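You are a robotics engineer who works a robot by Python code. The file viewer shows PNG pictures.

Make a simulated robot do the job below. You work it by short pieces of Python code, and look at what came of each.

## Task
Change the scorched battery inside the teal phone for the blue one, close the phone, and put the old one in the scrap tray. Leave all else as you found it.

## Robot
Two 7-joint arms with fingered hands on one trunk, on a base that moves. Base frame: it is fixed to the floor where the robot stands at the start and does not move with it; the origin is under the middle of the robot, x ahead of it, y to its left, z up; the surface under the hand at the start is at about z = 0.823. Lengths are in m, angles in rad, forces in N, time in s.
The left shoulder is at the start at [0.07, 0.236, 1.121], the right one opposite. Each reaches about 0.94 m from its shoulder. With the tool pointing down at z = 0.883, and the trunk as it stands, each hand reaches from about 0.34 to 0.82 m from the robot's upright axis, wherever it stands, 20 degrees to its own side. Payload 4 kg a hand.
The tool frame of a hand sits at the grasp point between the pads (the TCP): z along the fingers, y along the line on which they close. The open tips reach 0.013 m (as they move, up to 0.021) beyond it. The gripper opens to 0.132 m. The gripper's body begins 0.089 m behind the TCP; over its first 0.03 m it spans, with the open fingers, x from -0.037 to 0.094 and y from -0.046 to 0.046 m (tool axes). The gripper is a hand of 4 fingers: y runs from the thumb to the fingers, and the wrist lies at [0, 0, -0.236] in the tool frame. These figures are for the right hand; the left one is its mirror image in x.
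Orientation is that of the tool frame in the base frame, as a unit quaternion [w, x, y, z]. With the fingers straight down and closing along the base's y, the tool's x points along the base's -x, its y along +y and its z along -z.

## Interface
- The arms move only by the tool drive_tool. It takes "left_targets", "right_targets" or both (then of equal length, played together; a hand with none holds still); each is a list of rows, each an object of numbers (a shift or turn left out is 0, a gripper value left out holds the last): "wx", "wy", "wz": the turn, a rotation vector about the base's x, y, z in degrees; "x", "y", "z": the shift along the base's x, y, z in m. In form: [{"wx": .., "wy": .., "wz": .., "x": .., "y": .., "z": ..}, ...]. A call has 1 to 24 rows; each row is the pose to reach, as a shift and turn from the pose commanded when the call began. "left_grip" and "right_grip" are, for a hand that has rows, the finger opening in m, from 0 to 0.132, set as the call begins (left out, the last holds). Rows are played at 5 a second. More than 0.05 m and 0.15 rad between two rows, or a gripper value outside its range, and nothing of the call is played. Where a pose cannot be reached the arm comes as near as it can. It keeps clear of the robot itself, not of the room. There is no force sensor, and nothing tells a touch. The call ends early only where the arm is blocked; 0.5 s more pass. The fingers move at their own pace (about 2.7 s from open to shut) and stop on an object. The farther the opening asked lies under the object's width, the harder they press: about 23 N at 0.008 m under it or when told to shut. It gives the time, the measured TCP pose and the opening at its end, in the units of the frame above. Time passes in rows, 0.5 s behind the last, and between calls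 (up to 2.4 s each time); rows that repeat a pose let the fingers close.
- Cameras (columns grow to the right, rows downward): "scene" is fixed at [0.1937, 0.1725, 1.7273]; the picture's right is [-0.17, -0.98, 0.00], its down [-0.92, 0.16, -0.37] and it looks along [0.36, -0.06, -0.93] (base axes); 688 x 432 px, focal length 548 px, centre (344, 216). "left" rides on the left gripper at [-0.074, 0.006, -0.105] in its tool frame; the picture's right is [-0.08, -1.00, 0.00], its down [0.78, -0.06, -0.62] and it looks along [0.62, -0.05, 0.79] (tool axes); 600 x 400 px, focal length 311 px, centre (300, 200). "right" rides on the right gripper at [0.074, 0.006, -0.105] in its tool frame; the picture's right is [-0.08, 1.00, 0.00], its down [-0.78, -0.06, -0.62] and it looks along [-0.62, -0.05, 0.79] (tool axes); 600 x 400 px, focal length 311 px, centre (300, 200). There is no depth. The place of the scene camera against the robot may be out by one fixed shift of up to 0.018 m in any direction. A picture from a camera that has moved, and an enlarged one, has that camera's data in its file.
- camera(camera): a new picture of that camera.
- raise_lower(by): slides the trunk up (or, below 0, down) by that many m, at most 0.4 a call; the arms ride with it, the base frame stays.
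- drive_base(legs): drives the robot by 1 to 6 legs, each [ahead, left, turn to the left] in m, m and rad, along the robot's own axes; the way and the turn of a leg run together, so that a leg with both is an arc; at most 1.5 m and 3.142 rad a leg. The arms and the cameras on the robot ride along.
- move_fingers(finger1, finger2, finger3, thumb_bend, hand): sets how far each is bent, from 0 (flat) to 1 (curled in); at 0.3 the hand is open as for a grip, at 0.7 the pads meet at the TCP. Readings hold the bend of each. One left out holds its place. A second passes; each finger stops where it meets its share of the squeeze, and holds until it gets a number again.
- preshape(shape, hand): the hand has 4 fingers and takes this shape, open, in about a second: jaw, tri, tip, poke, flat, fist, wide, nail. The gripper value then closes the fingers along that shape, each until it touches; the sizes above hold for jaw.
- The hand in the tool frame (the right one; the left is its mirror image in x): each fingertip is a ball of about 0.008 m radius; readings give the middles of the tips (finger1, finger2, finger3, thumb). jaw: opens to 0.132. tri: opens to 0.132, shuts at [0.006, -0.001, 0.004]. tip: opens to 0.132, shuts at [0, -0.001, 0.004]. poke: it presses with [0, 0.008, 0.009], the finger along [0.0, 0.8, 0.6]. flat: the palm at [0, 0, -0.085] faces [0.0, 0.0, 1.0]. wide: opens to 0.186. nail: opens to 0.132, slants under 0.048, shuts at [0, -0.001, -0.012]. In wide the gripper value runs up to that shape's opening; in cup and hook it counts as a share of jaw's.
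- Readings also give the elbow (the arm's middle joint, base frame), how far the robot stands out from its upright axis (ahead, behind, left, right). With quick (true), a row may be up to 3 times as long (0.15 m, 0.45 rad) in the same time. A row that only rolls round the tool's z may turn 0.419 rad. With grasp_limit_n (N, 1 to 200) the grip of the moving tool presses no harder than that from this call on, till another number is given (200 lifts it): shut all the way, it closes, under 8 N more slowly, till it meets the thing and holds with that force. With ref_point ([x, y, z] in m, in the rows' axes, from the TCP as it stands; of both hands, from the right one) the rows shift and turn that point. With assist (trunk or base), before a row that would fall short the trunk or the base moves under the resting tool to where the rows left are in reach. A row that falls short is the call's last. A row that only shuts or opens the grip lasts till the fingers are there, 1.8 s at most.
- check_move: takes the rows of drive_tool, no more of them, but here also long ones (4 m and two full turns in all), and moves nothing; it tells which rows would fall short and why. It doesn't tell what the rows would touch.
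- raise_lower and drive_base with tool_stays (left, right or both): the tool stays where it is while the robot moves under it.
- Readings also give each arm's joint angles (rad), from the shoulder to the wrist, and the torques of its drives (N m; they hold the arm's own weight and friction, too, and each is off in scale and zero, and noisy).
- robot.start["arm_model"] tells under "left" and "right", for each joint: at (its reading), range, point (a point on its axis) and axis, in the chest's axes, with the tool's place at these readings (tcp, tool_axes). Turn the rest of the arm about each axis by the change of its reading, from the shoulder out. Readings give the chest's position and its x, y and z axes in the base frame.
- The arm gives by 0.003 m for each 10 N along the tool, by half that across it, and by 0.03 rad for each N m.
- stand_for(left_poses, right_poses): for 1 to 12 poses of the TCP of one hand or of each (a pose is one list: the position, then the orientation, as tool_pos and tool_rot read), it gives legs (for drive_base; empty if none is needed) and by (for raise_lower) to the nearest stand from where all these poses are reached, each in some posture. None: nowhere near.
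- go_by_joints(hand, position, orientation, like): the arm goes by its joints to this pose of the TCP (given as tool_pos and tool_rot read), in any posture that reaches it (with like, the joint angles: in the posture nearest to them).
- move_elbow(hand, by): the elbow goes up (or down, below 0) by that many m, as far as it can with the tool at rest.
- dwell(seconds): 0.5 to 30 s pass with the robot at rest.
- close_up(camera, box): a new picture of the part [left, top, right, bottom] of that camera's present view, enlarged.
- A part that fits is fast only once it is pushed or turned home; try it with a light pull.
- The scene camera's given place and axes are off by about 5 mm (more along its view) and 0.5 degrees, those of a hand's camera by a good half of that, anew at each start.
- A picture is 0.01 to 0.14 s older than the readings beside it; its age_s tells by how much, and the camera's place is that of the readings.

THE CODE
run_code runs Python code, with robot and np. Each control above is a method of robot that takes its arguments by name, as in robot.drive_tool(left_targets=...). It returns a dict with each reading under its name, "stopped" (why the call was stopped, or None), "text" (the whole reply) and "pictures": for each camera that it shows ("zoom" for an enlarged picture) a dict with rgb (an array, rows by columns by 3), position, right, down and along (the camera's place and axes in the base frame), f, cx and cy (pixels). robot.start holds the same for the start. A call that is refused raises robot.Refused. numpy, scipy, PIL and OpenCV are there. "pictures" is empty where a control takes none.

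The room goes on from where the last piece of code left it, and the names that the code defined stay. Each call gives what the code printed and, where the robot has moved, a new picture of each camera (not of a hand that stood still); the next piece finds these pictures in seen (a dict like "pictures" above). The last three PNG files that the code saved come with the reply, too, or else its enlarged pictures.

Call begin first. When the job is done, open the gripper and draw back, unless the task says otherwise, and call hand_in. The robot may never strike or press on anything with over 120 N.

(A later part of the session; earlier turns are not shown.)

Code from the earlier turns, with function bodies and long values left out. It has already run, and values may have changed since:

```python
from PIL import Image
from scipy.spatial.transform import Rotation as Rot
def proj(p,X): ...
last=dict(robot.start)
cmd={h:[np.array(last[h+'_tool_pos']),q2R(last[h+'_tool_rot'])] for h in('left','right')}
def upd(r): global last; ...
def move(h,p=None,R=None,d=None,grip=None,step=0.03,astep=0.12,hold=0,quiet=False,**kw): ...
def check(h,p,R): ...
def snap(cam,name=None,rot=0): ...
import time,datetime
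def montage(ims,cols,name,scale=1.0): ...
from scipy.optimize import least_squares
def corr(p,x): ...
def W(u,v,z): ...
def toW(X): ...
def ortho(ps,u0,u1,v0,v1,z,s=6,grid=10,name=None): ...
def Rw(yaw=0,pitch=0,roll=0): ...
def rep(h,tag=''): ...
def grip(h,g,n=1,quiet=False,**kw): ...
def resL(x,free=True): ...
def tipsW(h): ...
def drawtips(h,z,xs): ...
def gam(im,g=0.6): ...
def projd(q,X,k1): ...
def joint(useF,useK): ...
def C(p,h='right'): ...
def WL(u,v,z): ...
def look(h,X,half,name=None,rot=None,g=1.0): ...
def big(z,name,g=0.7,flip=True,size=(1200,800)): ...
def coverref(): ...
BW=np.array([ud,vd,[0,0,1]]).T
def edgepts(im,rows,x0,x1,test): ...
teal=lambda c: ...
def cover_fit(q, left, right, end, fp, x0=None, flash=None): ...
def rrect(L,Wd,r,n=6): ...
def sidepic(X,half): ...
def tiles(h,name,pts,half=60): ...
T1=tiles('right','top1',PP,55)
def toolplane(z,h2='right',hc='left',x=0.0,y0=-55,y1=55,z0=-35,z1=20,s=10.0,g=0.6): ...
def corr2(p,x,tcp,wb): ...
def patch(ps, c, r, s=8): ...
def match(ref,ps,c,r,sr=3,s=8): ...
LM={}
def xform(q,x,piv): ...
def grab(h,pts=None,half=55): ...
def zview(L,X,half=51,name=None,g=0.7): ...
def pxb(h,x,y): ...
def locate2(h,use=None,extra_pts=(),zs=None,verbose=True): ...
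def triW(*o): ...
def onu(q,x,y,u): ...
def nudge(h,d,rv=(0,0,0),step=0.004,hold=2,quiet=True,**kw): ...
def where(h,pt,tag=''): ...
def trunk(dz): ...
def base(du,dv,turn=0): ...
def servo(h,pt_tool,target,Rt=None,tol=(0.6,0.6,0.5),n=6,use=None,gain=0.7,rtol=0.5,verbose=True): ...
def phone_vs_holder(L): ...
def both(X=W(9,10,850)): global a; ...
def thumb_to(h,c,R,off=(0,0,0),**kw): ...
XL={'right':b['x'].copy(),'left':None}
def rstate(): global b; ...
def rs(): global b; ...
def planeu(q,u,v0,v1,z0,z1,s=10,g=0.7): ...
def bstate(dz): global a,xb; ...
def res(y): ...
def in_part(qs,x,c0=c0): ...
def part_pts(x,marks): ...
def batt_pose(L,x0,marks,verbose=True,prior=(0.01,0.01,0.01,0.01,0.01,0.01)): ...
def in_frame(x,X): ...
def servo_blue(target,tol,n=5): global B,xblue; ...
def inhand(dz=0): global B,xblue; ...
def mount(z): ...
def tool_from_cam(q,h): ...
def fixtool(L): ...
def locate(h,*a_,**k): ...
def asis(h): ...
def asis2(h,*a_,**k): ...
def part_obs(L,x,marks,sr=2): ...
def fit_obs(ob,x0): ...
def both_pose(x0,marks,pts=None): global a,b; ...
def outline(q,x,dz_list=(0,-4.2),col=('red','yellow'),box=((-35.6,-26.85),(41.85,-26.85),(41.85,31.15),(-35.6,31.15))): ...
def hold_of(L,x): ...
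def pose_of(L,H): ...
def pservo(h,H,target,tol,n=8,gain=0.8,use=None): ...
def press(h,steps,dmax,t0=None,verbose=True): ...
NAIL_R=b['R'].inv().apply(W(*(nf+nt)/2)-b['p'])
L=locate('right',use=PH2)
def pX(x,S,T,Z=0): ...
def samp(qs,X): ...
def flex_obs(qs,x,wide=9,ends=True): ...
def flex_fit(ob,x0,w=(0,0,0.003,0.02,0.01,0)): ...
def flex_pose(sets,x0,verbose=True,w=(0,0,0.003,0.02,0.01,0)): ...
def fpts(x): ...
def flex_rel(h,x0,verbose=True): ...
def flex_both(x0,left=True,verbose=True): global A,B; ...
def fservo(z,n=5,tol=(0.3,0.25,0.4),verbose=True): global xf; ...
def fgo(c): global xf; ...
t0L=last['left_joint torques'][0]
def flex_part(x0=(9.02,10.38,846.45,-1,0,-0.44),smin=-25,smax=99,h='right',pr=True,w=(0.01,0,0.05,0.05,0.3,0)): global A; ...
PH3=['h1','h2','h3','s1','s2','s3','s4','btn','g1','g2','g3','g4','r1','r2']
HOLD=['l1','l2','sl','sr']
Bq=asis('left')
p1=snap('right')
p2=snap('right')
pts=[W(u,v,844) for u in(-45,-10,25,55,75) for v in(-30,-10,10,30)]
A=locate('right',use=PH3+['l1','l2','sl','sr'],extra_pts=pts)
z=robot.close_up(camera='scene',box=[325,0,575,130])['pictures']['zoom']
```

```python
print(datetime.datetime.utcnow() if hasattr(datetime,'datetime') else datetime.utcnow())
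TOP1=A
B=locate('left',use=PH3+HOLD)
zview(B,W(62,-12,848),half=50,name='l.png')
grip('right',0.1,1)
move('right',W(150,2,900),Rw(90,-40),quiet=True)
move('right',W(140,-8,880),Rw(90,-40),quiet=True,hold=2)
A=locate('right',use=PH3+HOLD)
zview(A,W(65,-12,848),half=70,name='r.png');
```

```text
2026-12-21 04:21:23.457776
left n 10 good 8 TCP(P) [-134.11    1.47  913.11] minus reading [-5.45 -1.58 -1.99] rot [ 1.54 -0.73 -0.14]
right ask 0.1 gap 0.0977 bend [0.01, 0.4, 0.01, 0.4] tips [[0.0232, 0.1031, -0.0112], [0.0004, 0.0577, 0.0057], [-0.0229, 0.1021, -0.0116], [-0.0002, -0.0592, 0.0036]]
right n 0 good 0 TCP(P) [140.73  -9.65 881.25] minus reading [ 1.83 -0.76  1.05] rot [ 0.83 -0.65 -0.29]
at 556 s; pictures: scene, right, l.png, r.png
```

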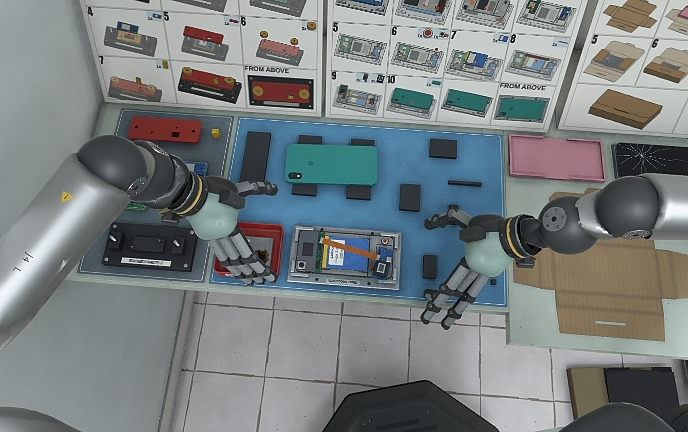

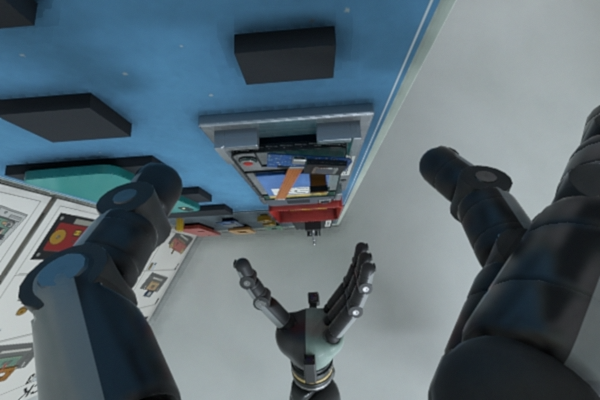

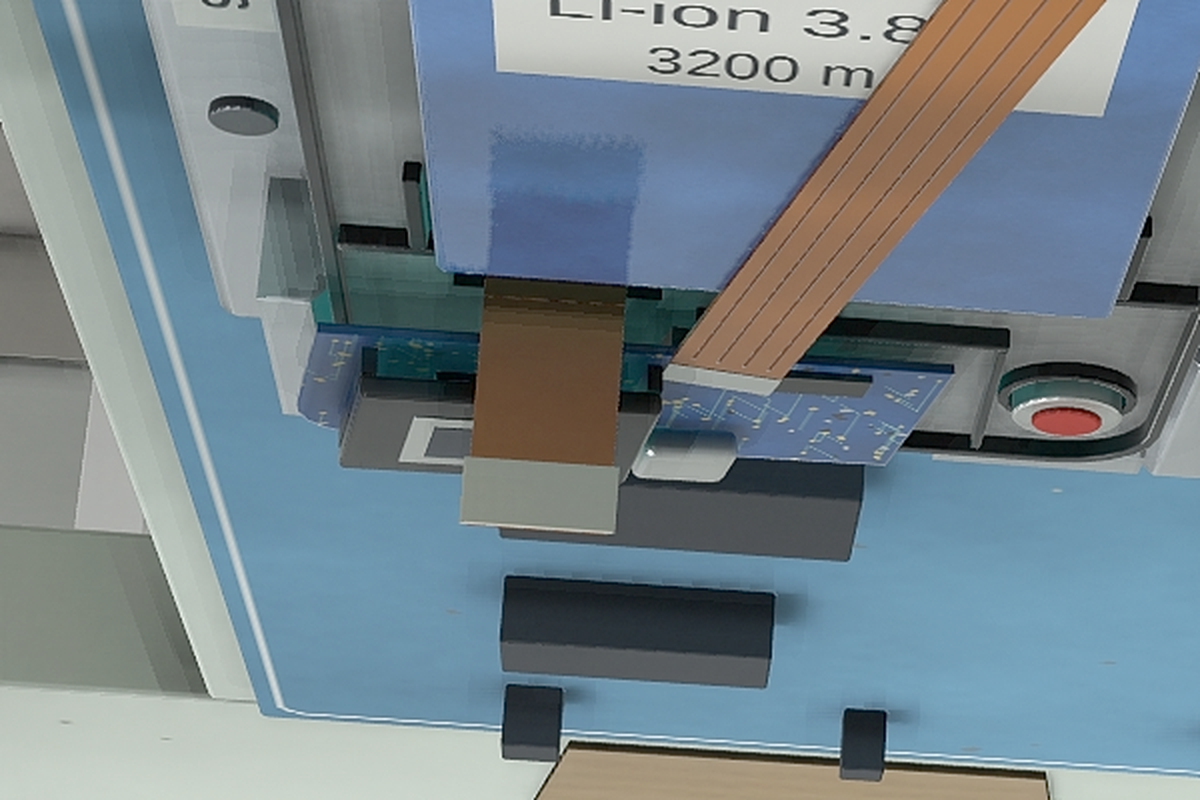

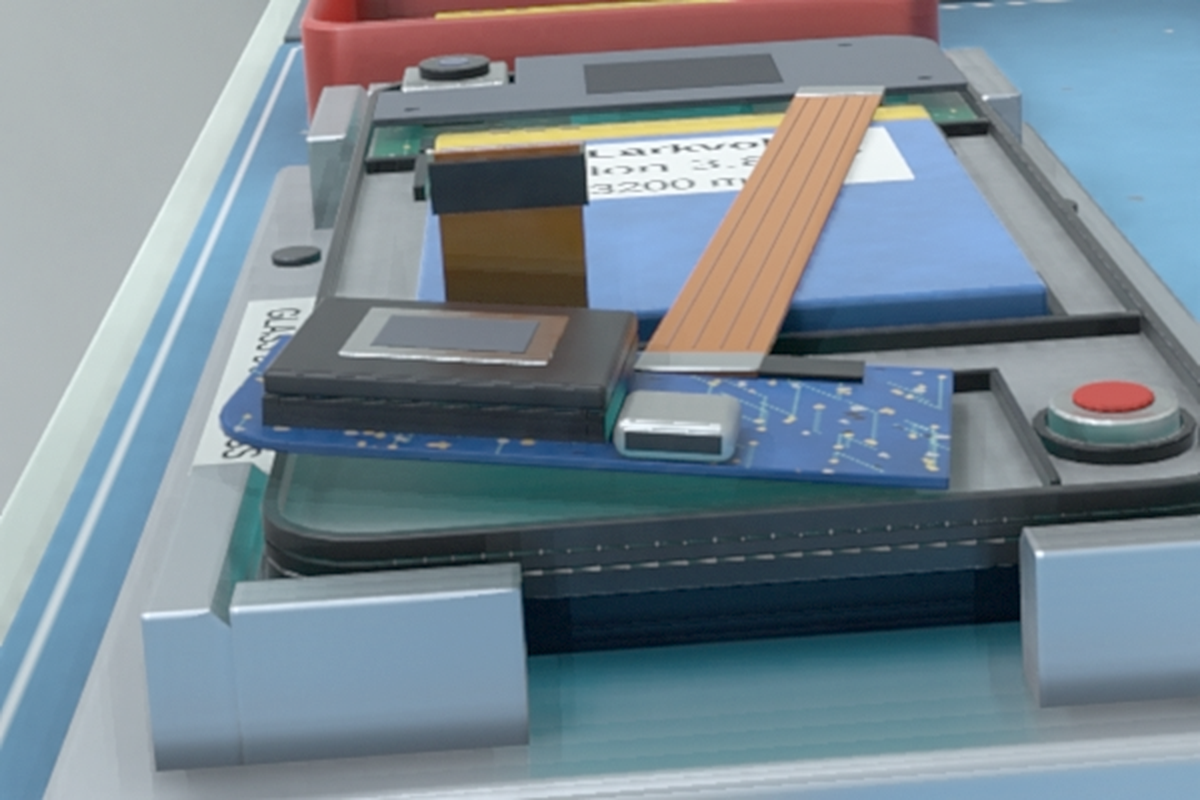

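```python
move('right',W(140,-8,915),Rw(90,-40),quiet=True)
upd(robot.preshape(shape='jaw',hand='right'))
move('right',W(60,-5,915),Rw(90),quiet=True)
print(check('right',W(55,-20,900),Rw(0))[:200])
for pt in (30,-30):
    R_=Rw(0,pt); print(pt,np.round(BW.T@R_.apply([0,0,1]),2),np.round(BW.T@R_.apply([0.074,0.006,-0.105])*1000))
    R_=Rw(0,0,pt); print('roll',pt,np.round(BW.T@R_.apply([0,0,1]),2),np.round(BW.T@R_.apply([0.074,0.006,-0.105])*1000))
move('right',W(45,-5,890),Rw(0),quiet=True,hold=2)
ptsB=[W(u,v,846) for u in(48,62,78) for v in(-35,-20,-5,12)]
A=locate2('right',use=PH3+HOLD) if False else locate('right',use=PH3+HOLD,extra_pts=ptsB+[W(-40,22,846),W(-10,15,846),W(20,8,846)])
TOP2=A
zview(A,W(62,-10,846),half=100,name='r.png');
```

```text
every row is in reach
right fingertips at the last pose, as now bent (base frame): [[0.442, 0.146, 0.895], [0.465, 0.141, 0.894], [0.487, 0.135, 0.895], [0.428, -0.005, 0.898]]
30 [ 0.   -0.5  -0.87] [ -6. -12. 128.]
roll 30 [-0.5  -0.   -0.87] [ 47. -74.  94.]
-30 [-0.    0.5  -0.87] [  -6. -117.   54.]
roll -30 [ 0.5   0.   -0.87] [-58. -74.  88.]
right n 10 good 5 TCP(P) [ 46.33  -3.39 890.6 ] minus reading [2.77 2.36 0.3 ] rot [-0.94  0.3   0.26]
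at 563 s; pictures: scene, right, r.png
```

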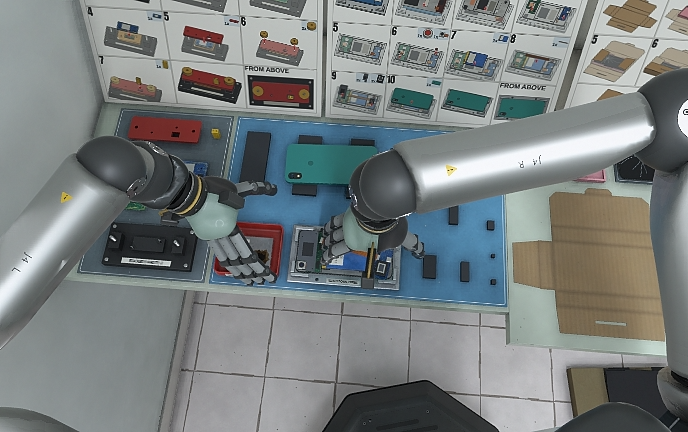

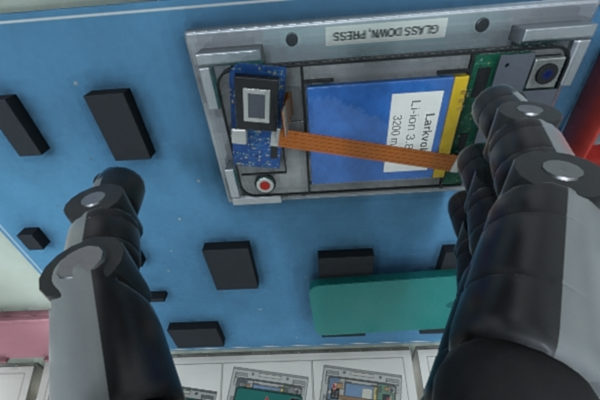

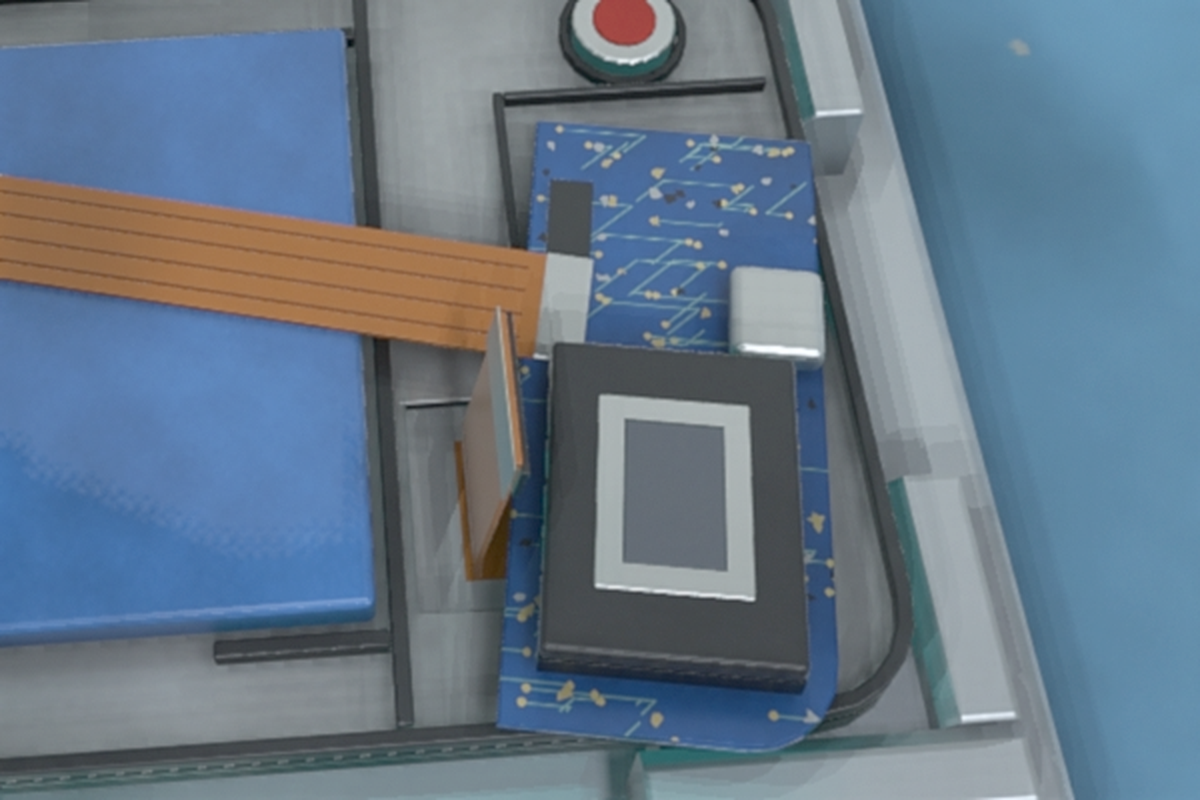

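```python
print(check('right',W(62,-70,875),Rw(0,-45))[:300])
move('right',W(62,-60,900),Rw(0,-25),quiet=True)
move('right',W(62,-60,870),Rw(0,-45),quiet=True,hold=2)
A=asis('right'); zview(A,W(65,-15,846),half=60,name='r.png');
SIDE1=A
```

```text
right hand would fall short: row 3 (row 3: the arm would meet the robot's body; short by 0.017 m and 0.192 rad; the last pose is in reach with the trunk moved by 0.2 m; with assist the robot looks for a place from which the rows are in reach)
right fingertips at the last pose, as now bent (base fram
NOTE: right hand out of reach, approached as far as the arm can: row 2 (row 2: the arm would meet the robot's body; short by 0.01 m and 0.122 rad)
STOP right t 565.1 pos [0.4047 0.0735 0.8911] err mm [-1.2  2.  21.1] rot err [ 3.31 13.01 -0.02] gap 0.131 stop None
Traceback (most recent call last):
  File "code130", line 3, in <module>
    move('right',W(62,-60,870),Rw(0,-45),quiet=True,hold=2)
    ~~~~^^^^^^^^^^^^^^^^^^^^^^^^^^^^^^^^^^^^^^^^^^^^^^^^^^^
  File "code4", line 45, in move
    return play(h,poses,grip,quiet,**kw)
  File "code10", line 19, in play
    report(h,'STOP'); sync(h); raise RuntimeError('stopped: '+str(r['stopped'])+ex)
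                               ^^^^^^^^^^^^^^^^^^^^^^^^^^^^^^^^^^^^^^^^^^^^^^^^^^^^
RuntimeError: stopped: Noneright hand out of reach, approached as far as the arm can: row 2 (row 2: the arm would meet the robot's body; short by 0.01 m and 0.122 rad)
at 565 s; pictures: scene, right
```

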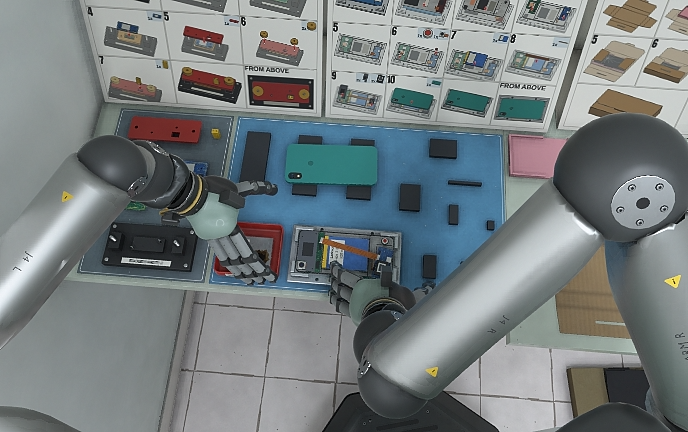

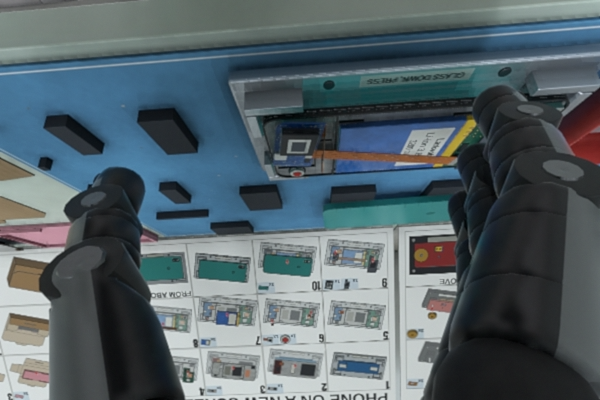

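```python
A=asis('right'); zview(A,W(62,-15,846),half=51,name='r.png');
z=robot.close_up(camera='right',box=[190,290,400,400])['pictures']['zoom']; Image.fromarray(z['rgb'][::-1,::-1]).resize((1400,int(1400*z['rgb'].shape[0]/z['rgb'].shape[1])),Image.LANCZOS).save('p.png')
ims=[]
for bx in ([325,335,395,385],[325,295,395,340],[255,340,325,388],[190,342,260,392]):
    z=robot.close_up(camera='right',box=bx)['pictures']['zoom']; ims.append(z['rgb'][::-1,::-1])
montage(ims,2,'p2.png')
```

```text
at 565 s; pictures: r.png, p.png, p2.png
```

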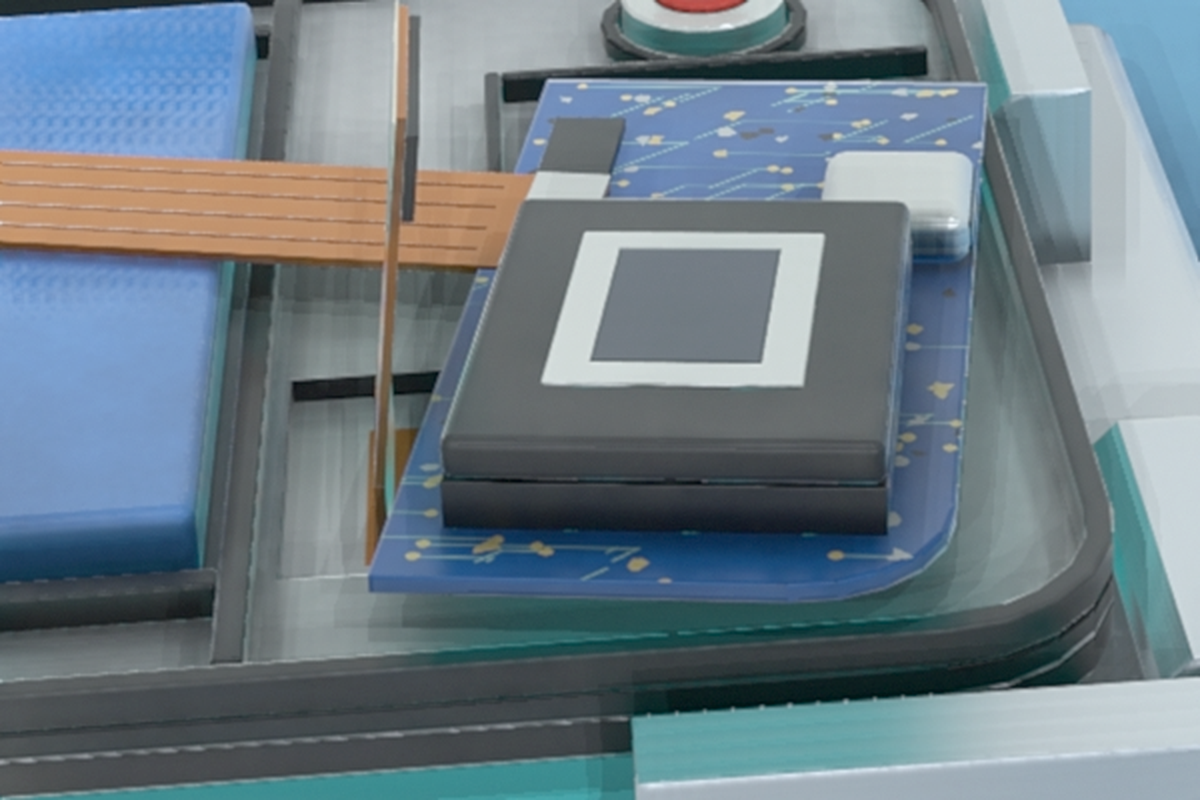

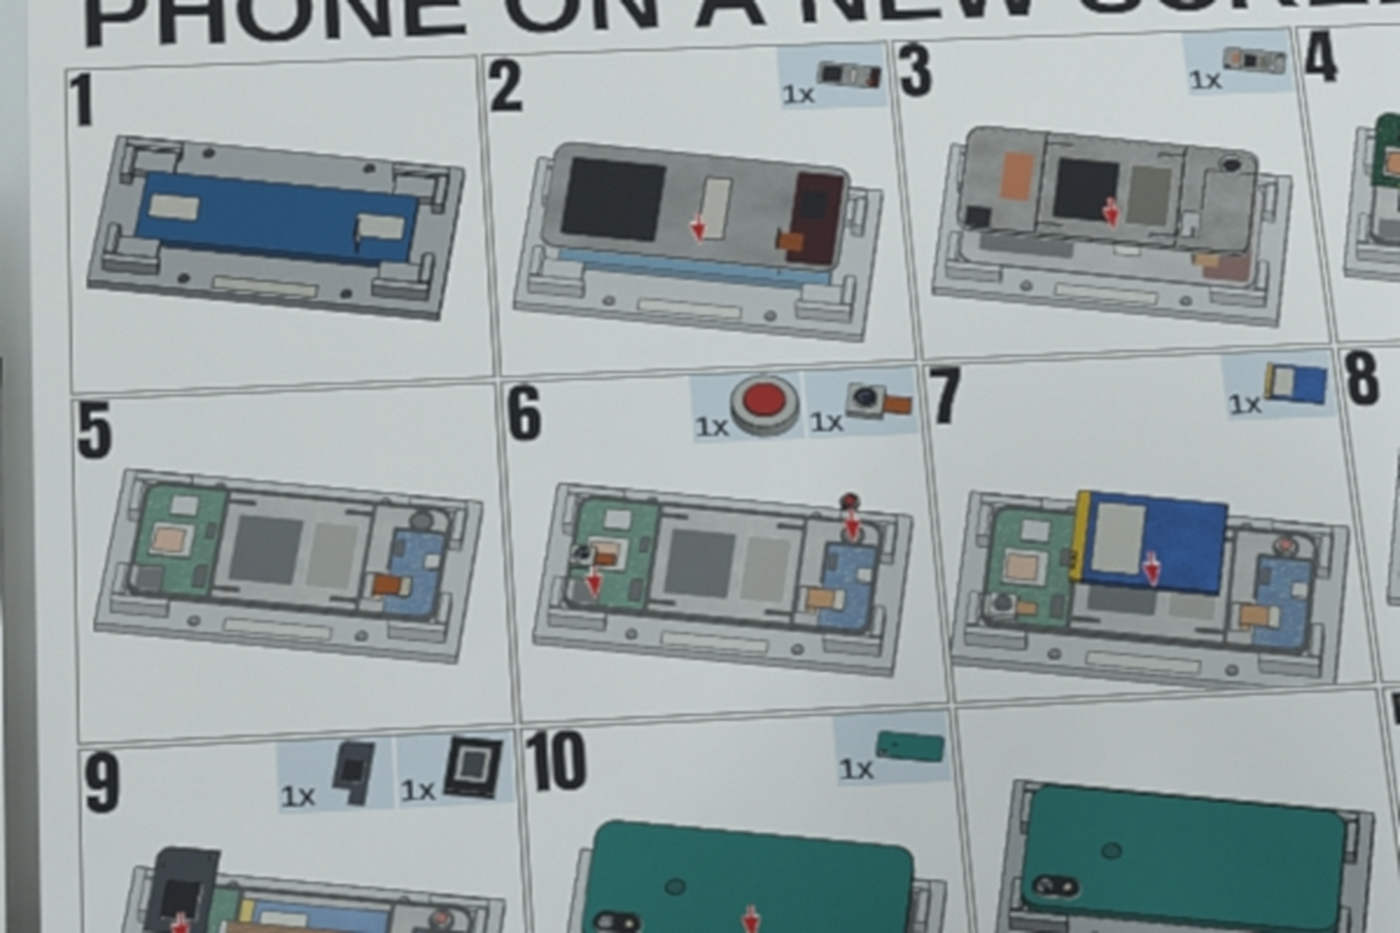

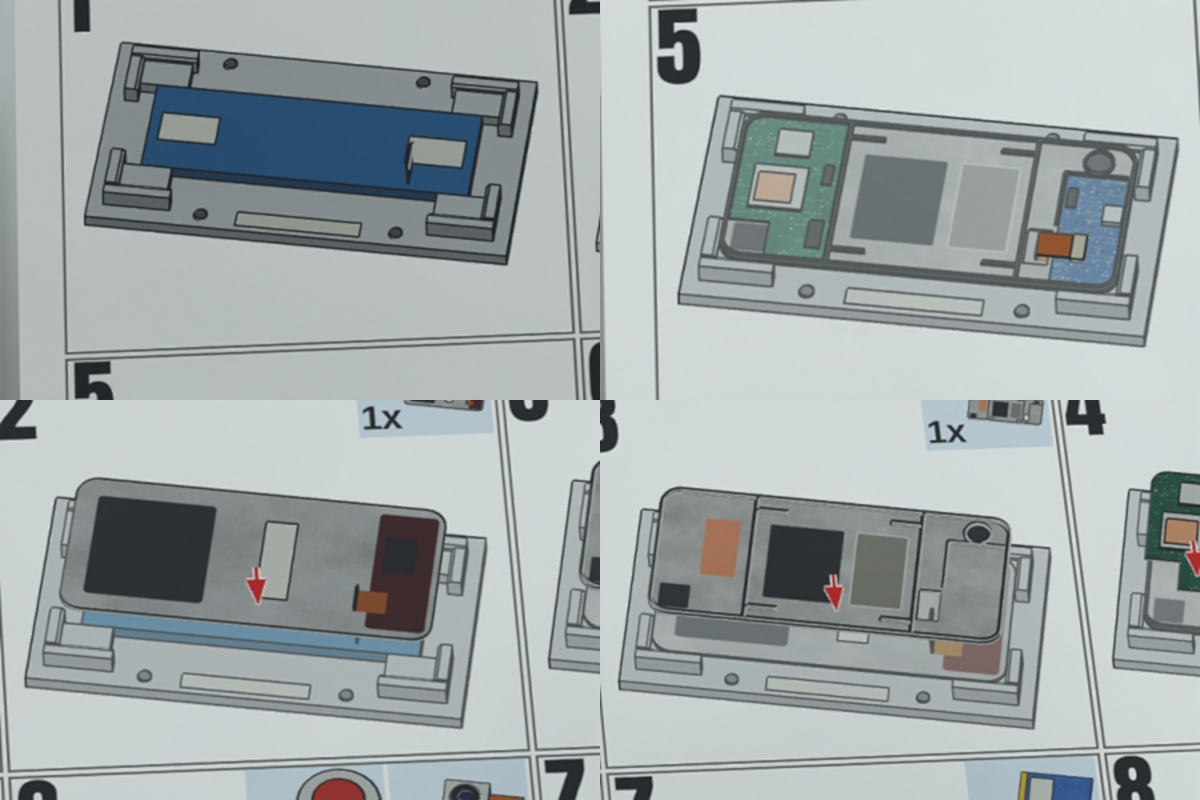

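```python
move('right',W(62,-50,905),Rw(0,-15),quiet=True)
move('right',W(50,-5,900),Rw(0),quiet=True)
REFL=L
a=ortho(T1,40,90,-42,42,842.2,s=11,grid=5); b=ortho(REFL['qs'],40,90,-42,42,842.2,s=11,grid=5)
montage([gam(a,0.7),gam(b,0.7)],2,'o.png')
def gpart(qs,x,c):   # cameras seen from the part's seated frame
    return in_part(qs,np.array(x,float),c0=np.array(c,float))
def gobs(qs0,x,marks,c,sr):
    qs=gpart(qs0,x,c); ob=[]
    for n,l in marks.items():
        m=match(l['ref'],qs,l['c'],l['r'],sr)
        if m is not None and m[1]>0.7: ob.append((qs0[0],np.array(l['c']),proj(qs[0],W(l['c'][0]+m[0][0],l['c'][1]+m[0][1],l['c'][2])),n))
    return ob
def gX(x,c,P): return np.array(c)+x[:3]+Rot.from_rotvec(np.radians(x[3:])).apply(np.array(P,float)-c)
def gfit(sets,marks,c,x0,prior=(0.005,)*3+(0.01,)*3,srs=(4,2,1),tag='part',verbose=True):
    x=np.array(x0,float); x0=x.copy(); c=np.array(c,float)
    for sr in srs:
        ob=[o for qs in sets for o in gobs(qs,x,marks,c,sr)]
        if len(ob)<2: print(tag,'too few',len(ob)); return x
        def res(y):
            out=[]
            for q,P,uv,n in ob:
                X=W(*gX(y,c,P)); out.append((proj(q,X)-uv)/q['f']*((X-q['position'])@q['along'])*1000)
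            return np.concatenate(out+[(y-x0)*prior])
        s=least_squares(res,x,loss='cauchy',f_scale=0.2 if sr<3 else 0.6); x=s.x
    e=np.linalg.norm(s.fun[:-6].reshape(-1,2),axis=1)
    if verbose: print(tag,np.round(x,2),'n',len(ob),'good',int((e<0.25).sum()),'med',round(float(np.median(e)),3))
    gfit.good=int((e<0.25).sum())
    return x
def mk(qs,c,r): return dict(c=np.array(c,float),r=r,ref=patch(qs,c,r))
cS=np.array([70.8,-19,847.0]); cB=np.array([70.2,-6.5,842.2])
SM={n:LM[n] for n in('k1','k2','k3','k4')}
BM={}
for i,(u,v,r) in enumerate([(61,19,2.6),(66,18.5,3),(72,18,3),(78,18,3),(67,12,3),(73,12,3),(79,12,3),(68,6,3),(69,1,3),(62,0,2.6),(66,-1.5,2.6)]):
    BM['b%d'%i]=mk(REFL['qs'],(u,v,842.2),r)
for i,(u,v,r) in enumerate([(60,-34,1.7),(64,-34,1.7),(68,-34,1.7)]):
    BM['n%d'%i]=mk(T1,(u,v,842.2),r)
TOP2=locate('right',use=PH3+HOLD,extra_pts=ptsB+[W(-40,22,846),W(-10,15,846),W(20,8,846)])
xs_=gfit([TOP1['qs']],SM,cS,[-4.5,-3.5,4,0,0,-10],tag='speaker1')
xs_=gfit([TOP1['qs'],TOP2['qs']],SM,cS,xs_,tag='speaker')
xb_=gfit([TOP1['qs']],BM,cB,[-2,-3.5,4,0,0,-10],tag='board1')
xb_=gfit([TOP1['qs'],TOP2['qs']],BM,cB,xb_,tag='board')
print('speaker centre by board pose',gX(xb_,cB,cS)-cS)
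xf=flex_pose([TOP1['qs']],[9,10.5,846.5,0,0,-13]); xf=flex_pose([TOP1['qs'],TOP2['qs']],xf)
```

```text
right n 10 good 5 TCP(P) [ 50.08  -0.84 901.76] minus reading [-0.07  3.23  0.26] rot [-0.42 -0.99 -0.08]
speaker1 [-4.92 -2.82  5.59 -3.35  1.42 -9.62] n 4 good 4 med 0.036
speaker [-4.98 -2.83  5.44 -3.57  1.59 -9.55] n 4 good 4 med 0.036
board1 [-2.79 -4.88  4.45 -3.75  0.41 -9.56] n 11 good 11 med 0.015
board [-3.3  -4.67  3.92 -5.92  2.16 -9.8 ] n 12 good 10 med 0.102
speaker centre by board pose [-5.1894 -4.0447  5.2016]
flex [  8.37  10.35 846.     0.51   0.25 -13.7 ] n 56 ends 2 rms 0.014 stations [-48, -46, -42, -36, -30, -22, -14, 14, 22, 30, 36, 42, 46, 48]
flex [  8.78  10.36 847.28  -1.2   -0.63 -13.6 ] n 112 ends 4 rms 0.545 stations [-48, -46, -42, -36, -30, -22, -14, 14, 22, 30, 36, 42, 46, 48]
at 567 s; pictures: scene, right, o.png
```

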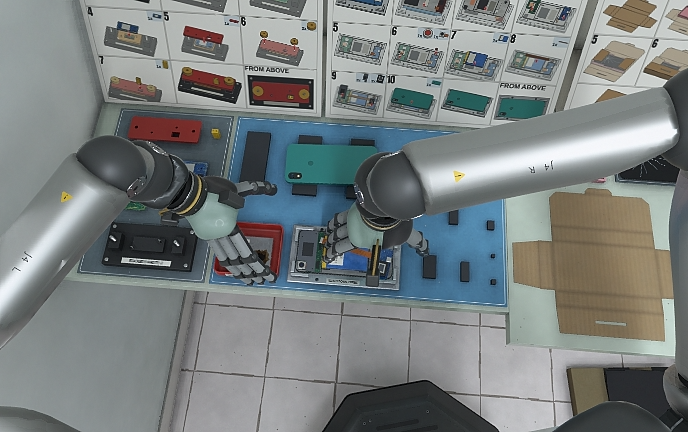

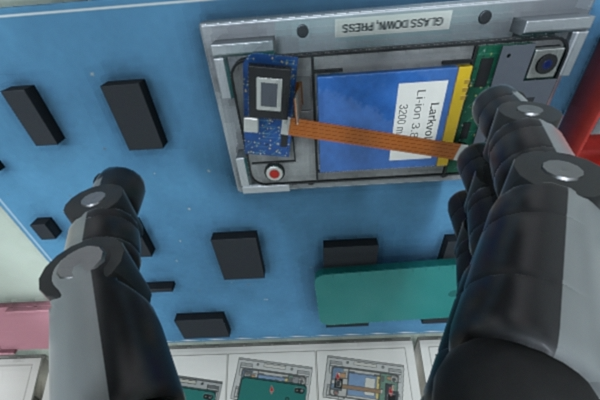

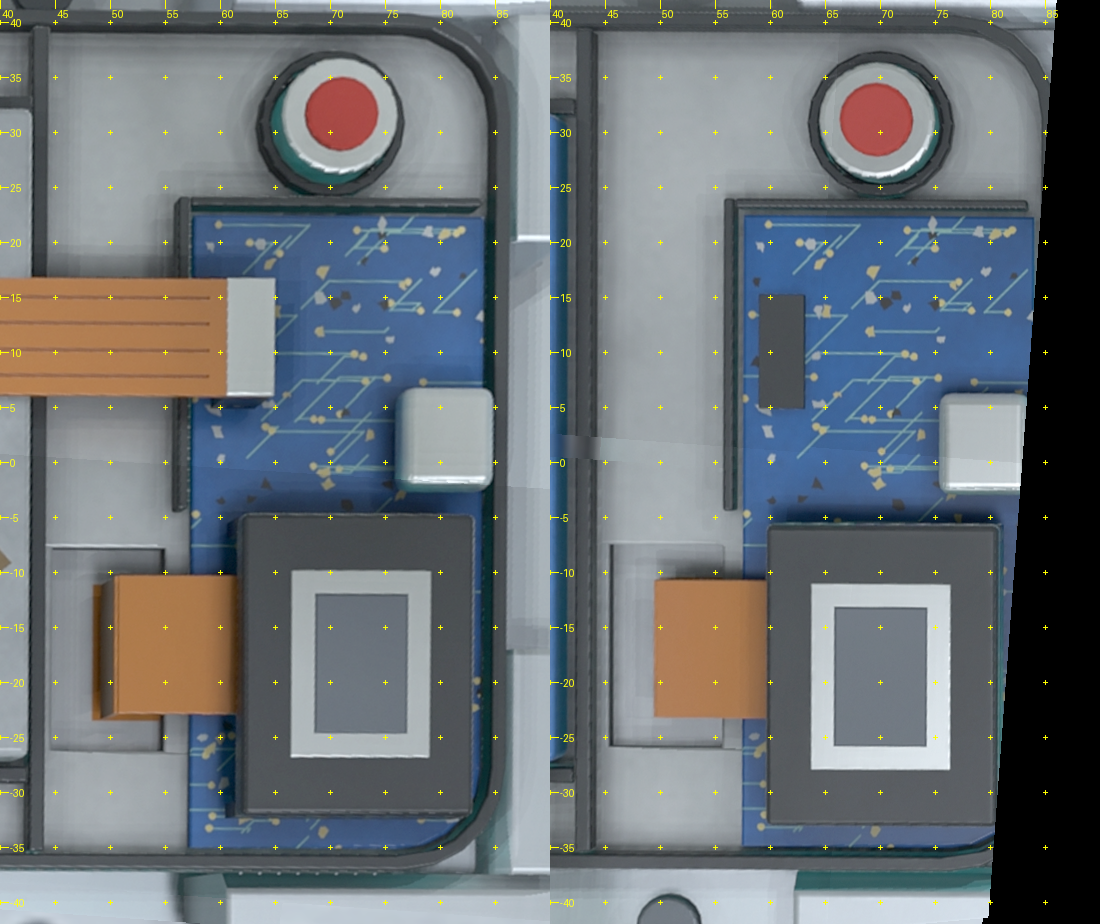

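```python
XL['right']=np.array(TOP1['x'])
USE=PH3+HOLD
xs_=gfit([TOP1['qs']],SM,cS,[-4.5,-3.5,4,0,0,-10],tag='speaker1'); xb_=gfit([TOP1['qs']],BM,cB,[-2,-3.5,4,0,0,-10],tag='board1')
def Rrv(rv,R0=None): return Rot.from_rotvec(BW@np.radians(rv))*(R0 if R0 is not None else Rw(90))
move('right',W(62,-20,905),Rw(90),quiet=True)
upd(robot.preshape(shape='nail',hand='right')); grip('right',0.031,4,grasp_limit_n=5)
move('left',WL(-50,-10,915),Rw(90,33),quiet=True)
move('left',WL(-50,-10,890),Rw(90,33),quiet=True,hold=1)
Rt=Rrv([-4.2,1.2,-9.6])
tg=gX(xs_,cS,cS+[0,-0.1,-2.0]); print(tg)
move('right',W(*(tg+[-1.8,-1.0,14]))-Rt.apply(NAIL_R),Rt,quiet=True,hold=2,step=0.01)
def spk(x0=None,pr=True,left=False):
    global A,B,xs_
    x0=xs_ if x0 is None else x0
    A=locate('right',use=USE,extra_pts=[W(*gX(x0,cS,l['c'])) for l in SM.values()]+[W(*gX(xb_,cB,l['c'])) for l in BM.values()],verbose=pr)
    xs_=gfit([A['qs']],SM,cS,x0,tag='speaker',verbose=pr)
    n=Rot.from_rotvec(np.radians(xs_[3:])).inv().apply(toW(A['p']+A['R'].apply(NAIL_R))-cS-xs_[:3])
    if pr: print('  nail in speaker frame',np.round(n,2),'cmd',np.round(toW(cmd['right'][0]),1),'tq',last['right_joint torques'][0])
    return n
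n=spk()
B=locate('left',use=USE); zview(B,W(66,-20,855),half=51,name='l.png');
```

```text
speaker1 [-4.92 -2.82  5.59 -3.35  1.42 -9.62] n 4 good 4 med 0.036
board1 [-2.79 -4.88  4.45 -3.75  0.41 -9.56] n 11 good 11 med 0.015
right ask 0.031 gap 0.0314 bend [0.01, 0.66, 0.02, 0.5] tips [[0.0231, 0.1032, -0.0131], [-0.0002, 0.0228, -0.0108], [-0.0219, 0.1012, -0.0115], [-0.0001, -0.0254, -0.0126]]
[ 65.8049 -22.0321 850.5966]
right n 2 good 2 TCP(P) [ 73.06 -22.55 867.66] minus reading [9.06 1.83 6.06] rot [ 1.36 -1.09  0.82]
speaker [ 0.77 -0.54 12.64 -3.35  0.12 -8.38] n 4 good 4 med 0.006
  nail in speaker frame [ 1.29 -0.34 12.28] cmd [ 63.9 -24.8 861.3] tq 19.59
left n 9 good 8 TCP(P) [-50.45  -9.64 886.82] minus reading [-1.75  0.55 -2.78] rot [ 1.3  -0.73 -0.53]
at 578 s; pictures: scene, right, left, l.png
```

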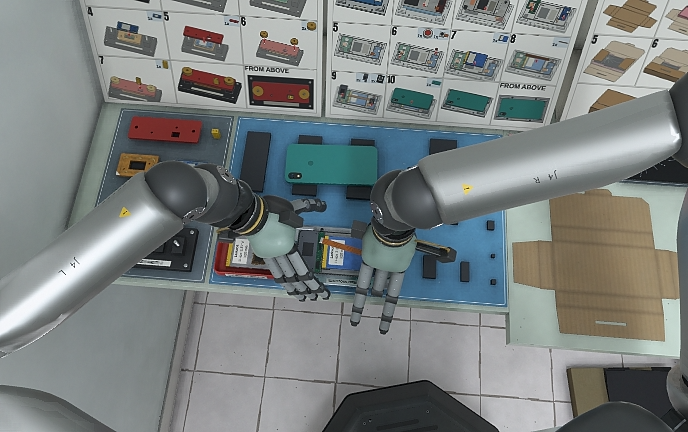

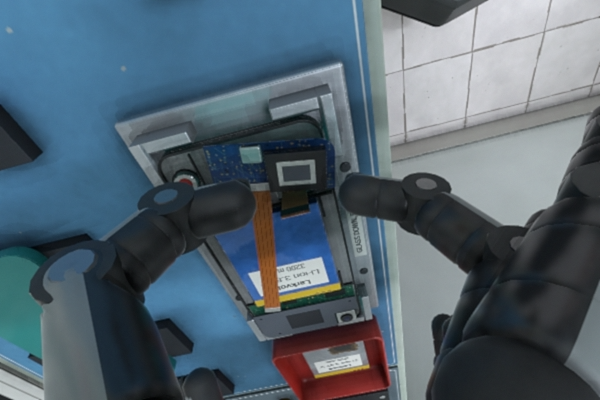

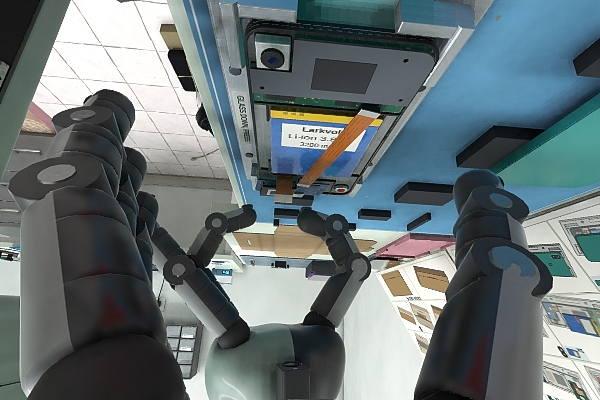

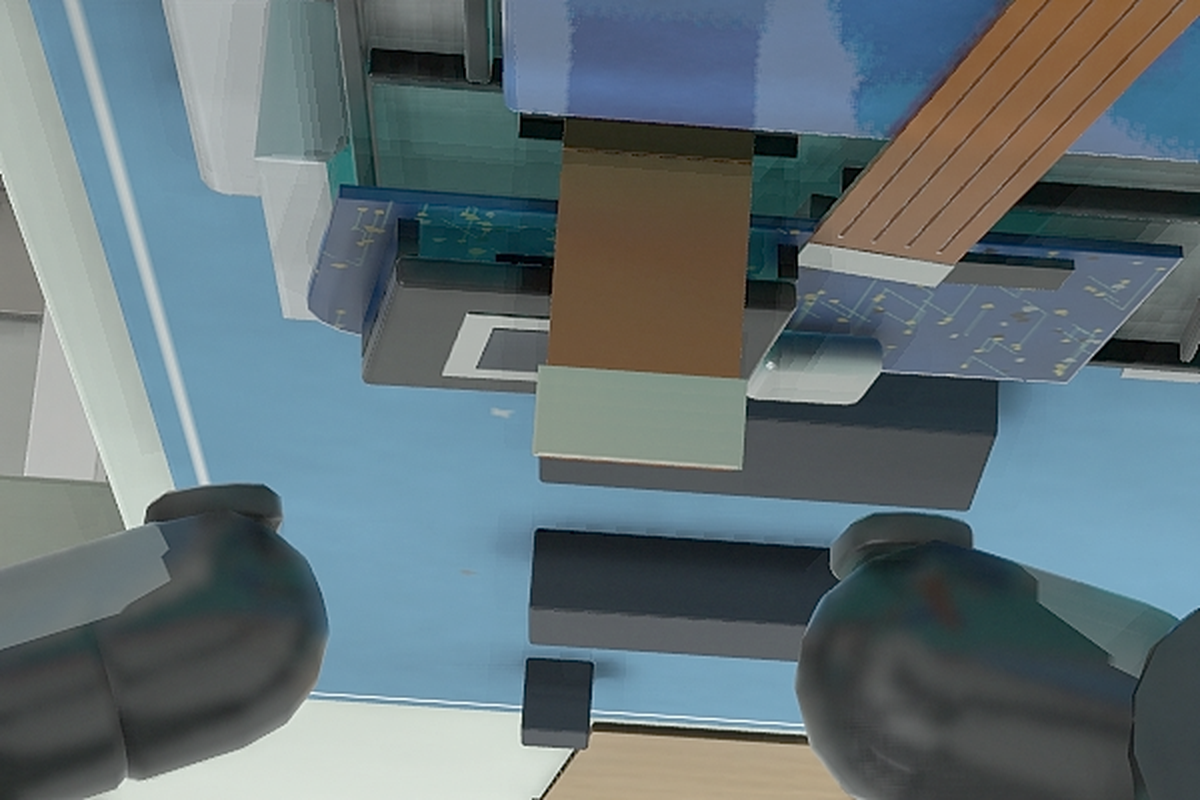

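```python
def spk(pr=True,loc=False):
    global A,xs_,xb_
    pts=[W(*gX(xs_,cS,l['c'])) for l in SM.values()]+[W(*gX(xb_,cB,l['c'])) for l in BM.values()]
    A=locate('right',use=USE,extra_pts=pts,verbose=pr) if loc else asis2('right',pts)
    xs_=gfit([A['qs']],SM,cS,xs_,tag='speaker',verbose=pr,srs=(5,2,1))
    n=Rot.from_rotvec(np.radians(xs_[3:])).inv().apply(toW(A['p']+A['R'].apply(NAIL_R))-cS-xs_[:3])
    if pr: print('  nail in speaker frame',np.round(n,2),'cmd',np.round(toW(cmd['right'][0]),1),'tq',last['right_joint torques'][0])
    return n
xs0=gfit([TOP1['qs']],SM,cS,[-4.5,-3.5,4,0,0,-10],tag='speaker1'); xs_=xs0.copy()
Rs=Rot.from_rotvec(np.radians(xs0[3:]))
nudge('right',Rs.apply(np.array([-0.5,0,3])-n),step=0.003); n=spk()
nudge('right',Rs.apply(np.array([-0.5,0,-1.6])-n),step=0.002); n=spk()
B=locate('left',use=USE); zview(B,W(66,-20,852),half=51,name='l.png'); zview(A,W(66,-20,852),half=80,name='r.png');
```

```text
speaker1 [-4.92 -2.82  5.59 -3.35  1.42 -9.62] n 4 good 4 med 0.036
speaker [-5.75 -1.96  7.97 -4.01  0.57 -9.39] n 4 good 4 med 0.009
  nail in speaker frame [-0.09  0.75  1.98] cmd [ 62.  -24.6 852. ] tq 19.18
speaker [-5.42 -3.27  8.75 -4.    0.57 -9.4 ] n 4 good 4 med 0.008
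  nail in speaker frame [-0.64 -1.01 -1.14] cmd [ 61.3 -25.5 848.5] tq 19.33
left n 9 good 8 TCP(P) [-50.46  -9.8  886.97] minus reading [-1.82  0.27 -2.63] rot [ 1.31 -0.73 -0.52]
at 580 s; pictures: scene, right, l.png, r.png
```

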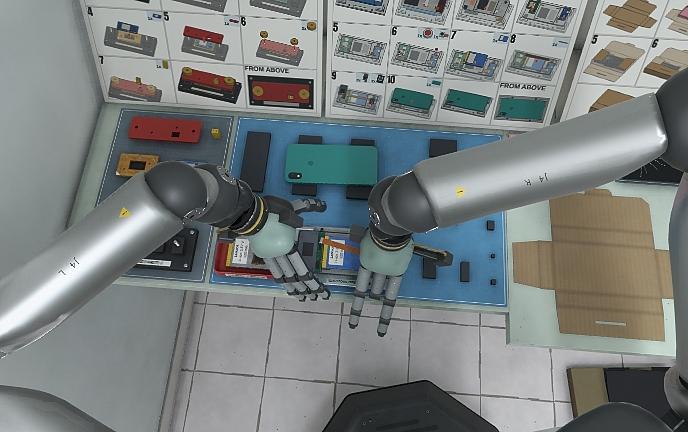

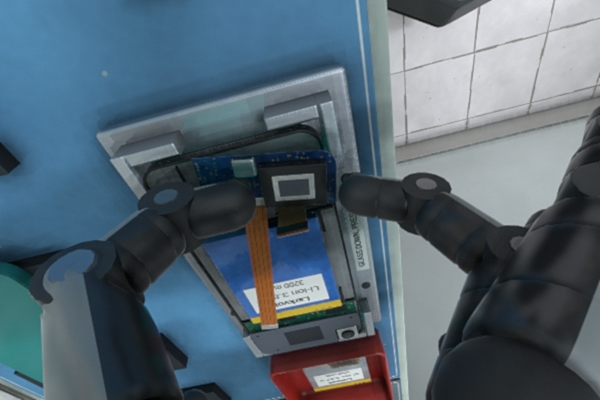

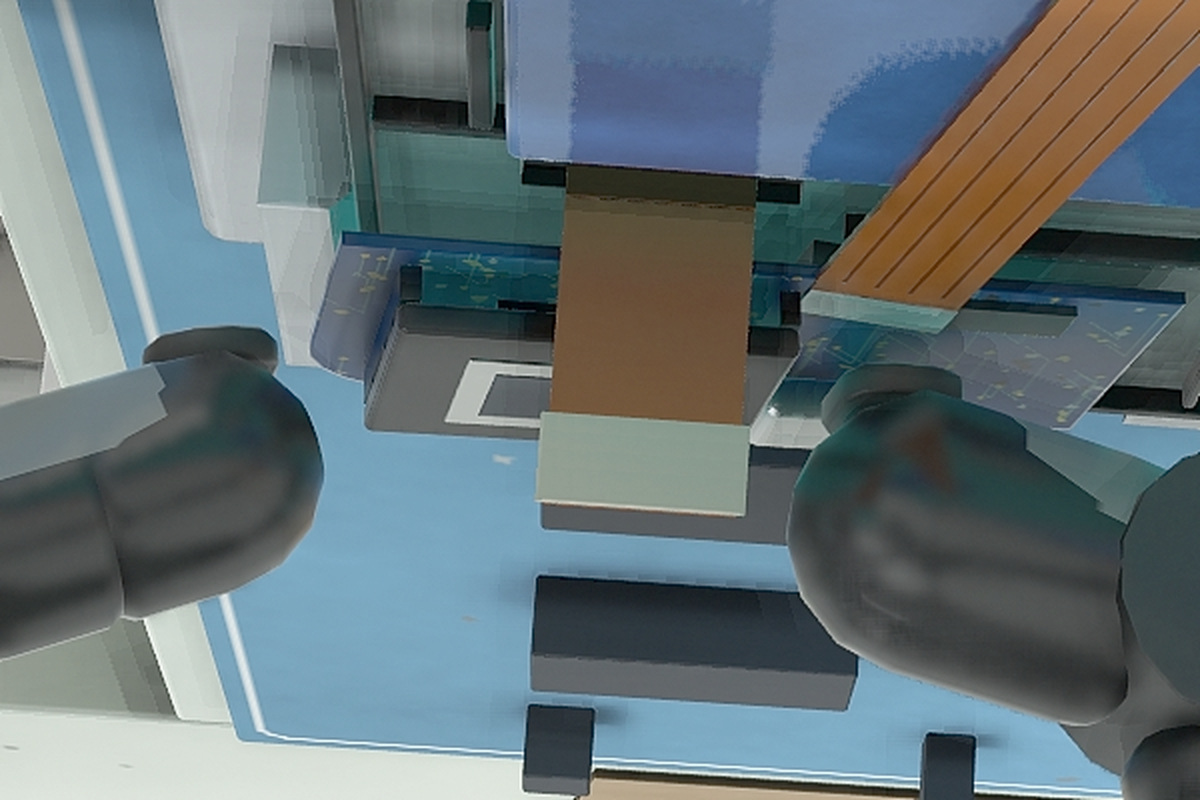

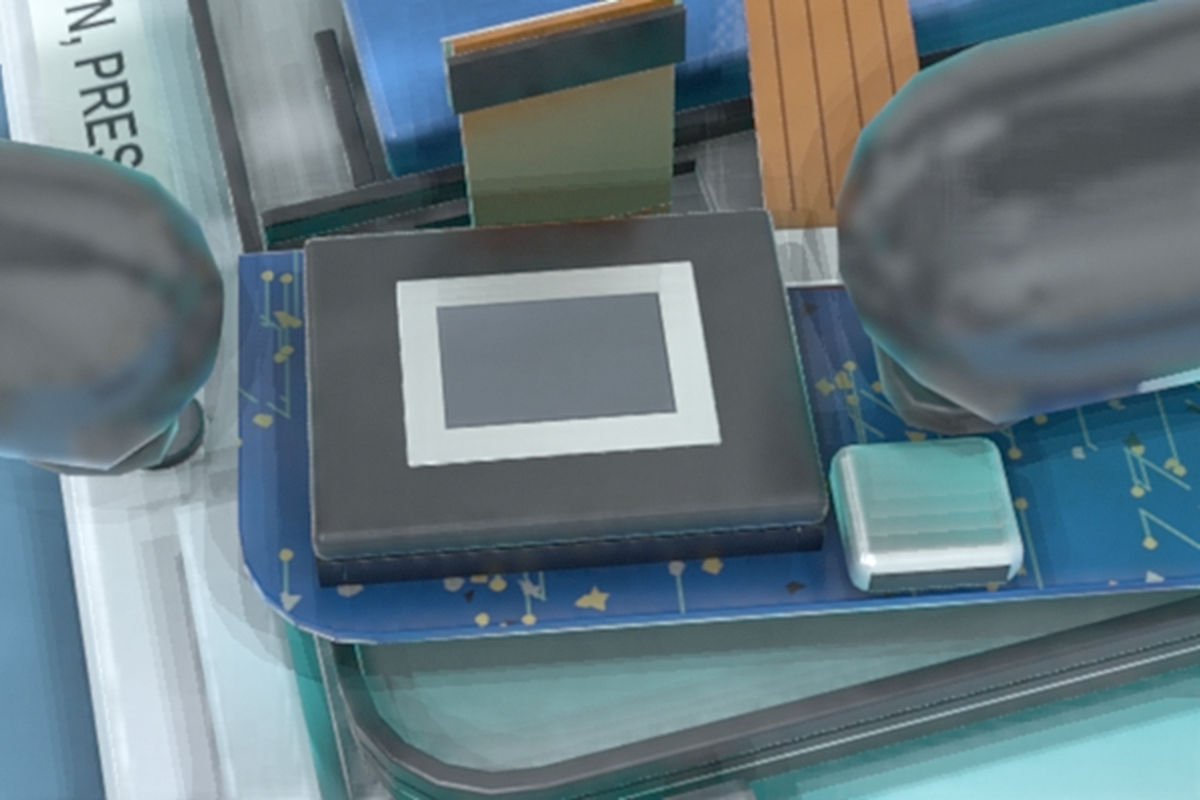

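```python
nudge('right',Rs.apply([0,0.9,-0.8]),step=0.002); n=spk()
grip('right',0.016,6,grasp_limit_n=5); n=spk()
B=locate('left',use=USE); q1=zview(B,W(66,-20,852),half=51,name='l.png')
nudge('right',Rs.apply([0,0,3.5]),step=0.001); n=spk()
B=locate('left',use=USE); zview(B,W(66,-20,852),half=51,name='l2.png'); zview(A,W(66,-20,855),half=80,name='r.png');
```

```text
speaker [-5.11 -3.36  7.89 -4.04  0.64 -9.34] n 4 good 4 med 0.014
  nail in speaker frame [-1.19  0.27 -2.1 ] cmd [ 61.4 -24.7 847.7] tq 19.03
right ask 0.016 gap 0.0189 bend [0.22, 0.7, 0.16, 0.52] tips [[0.023, 0.0824, 0.0021], [0.0001, 0.017, -0.0115], [-0.0228, 0.086, 0.0002], [0.0009, -0.0211, -0.0128]]
speaker [-5.   -2.13  7.99 -3.65 -0.49 -9.22] n 4 good 4 med 0.016
  nail in speaker frame [-1.02 -1.01 -1.94] cmd [ 61.4 -24.7 847.7] tq 19.32
left n 9 good 8 TCP(P) [-50.46  -9.83 886.95] minus reading [-1.84  0.34 -2.65] rot [ 1.29 -0.75 -0.54]
speaker [-4.21 -0.55 10.58 -3.35 -0.03 -9.48] n 4 good 4 med 0.008
  nail in speaker frame [-1.   -0.99 -1.77] cmd [ 61.5 -24.5 851.2] tq 20.07
left n 9 good 8 TCP(P) [-51.17  -9.61 887.14] minus reading [-2.46  0.58 -2.55] rot [ 1.03 -0.79 -0.6 ]
at 584 s; pictures: scene, right, l.png, l2.png, r.png
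```

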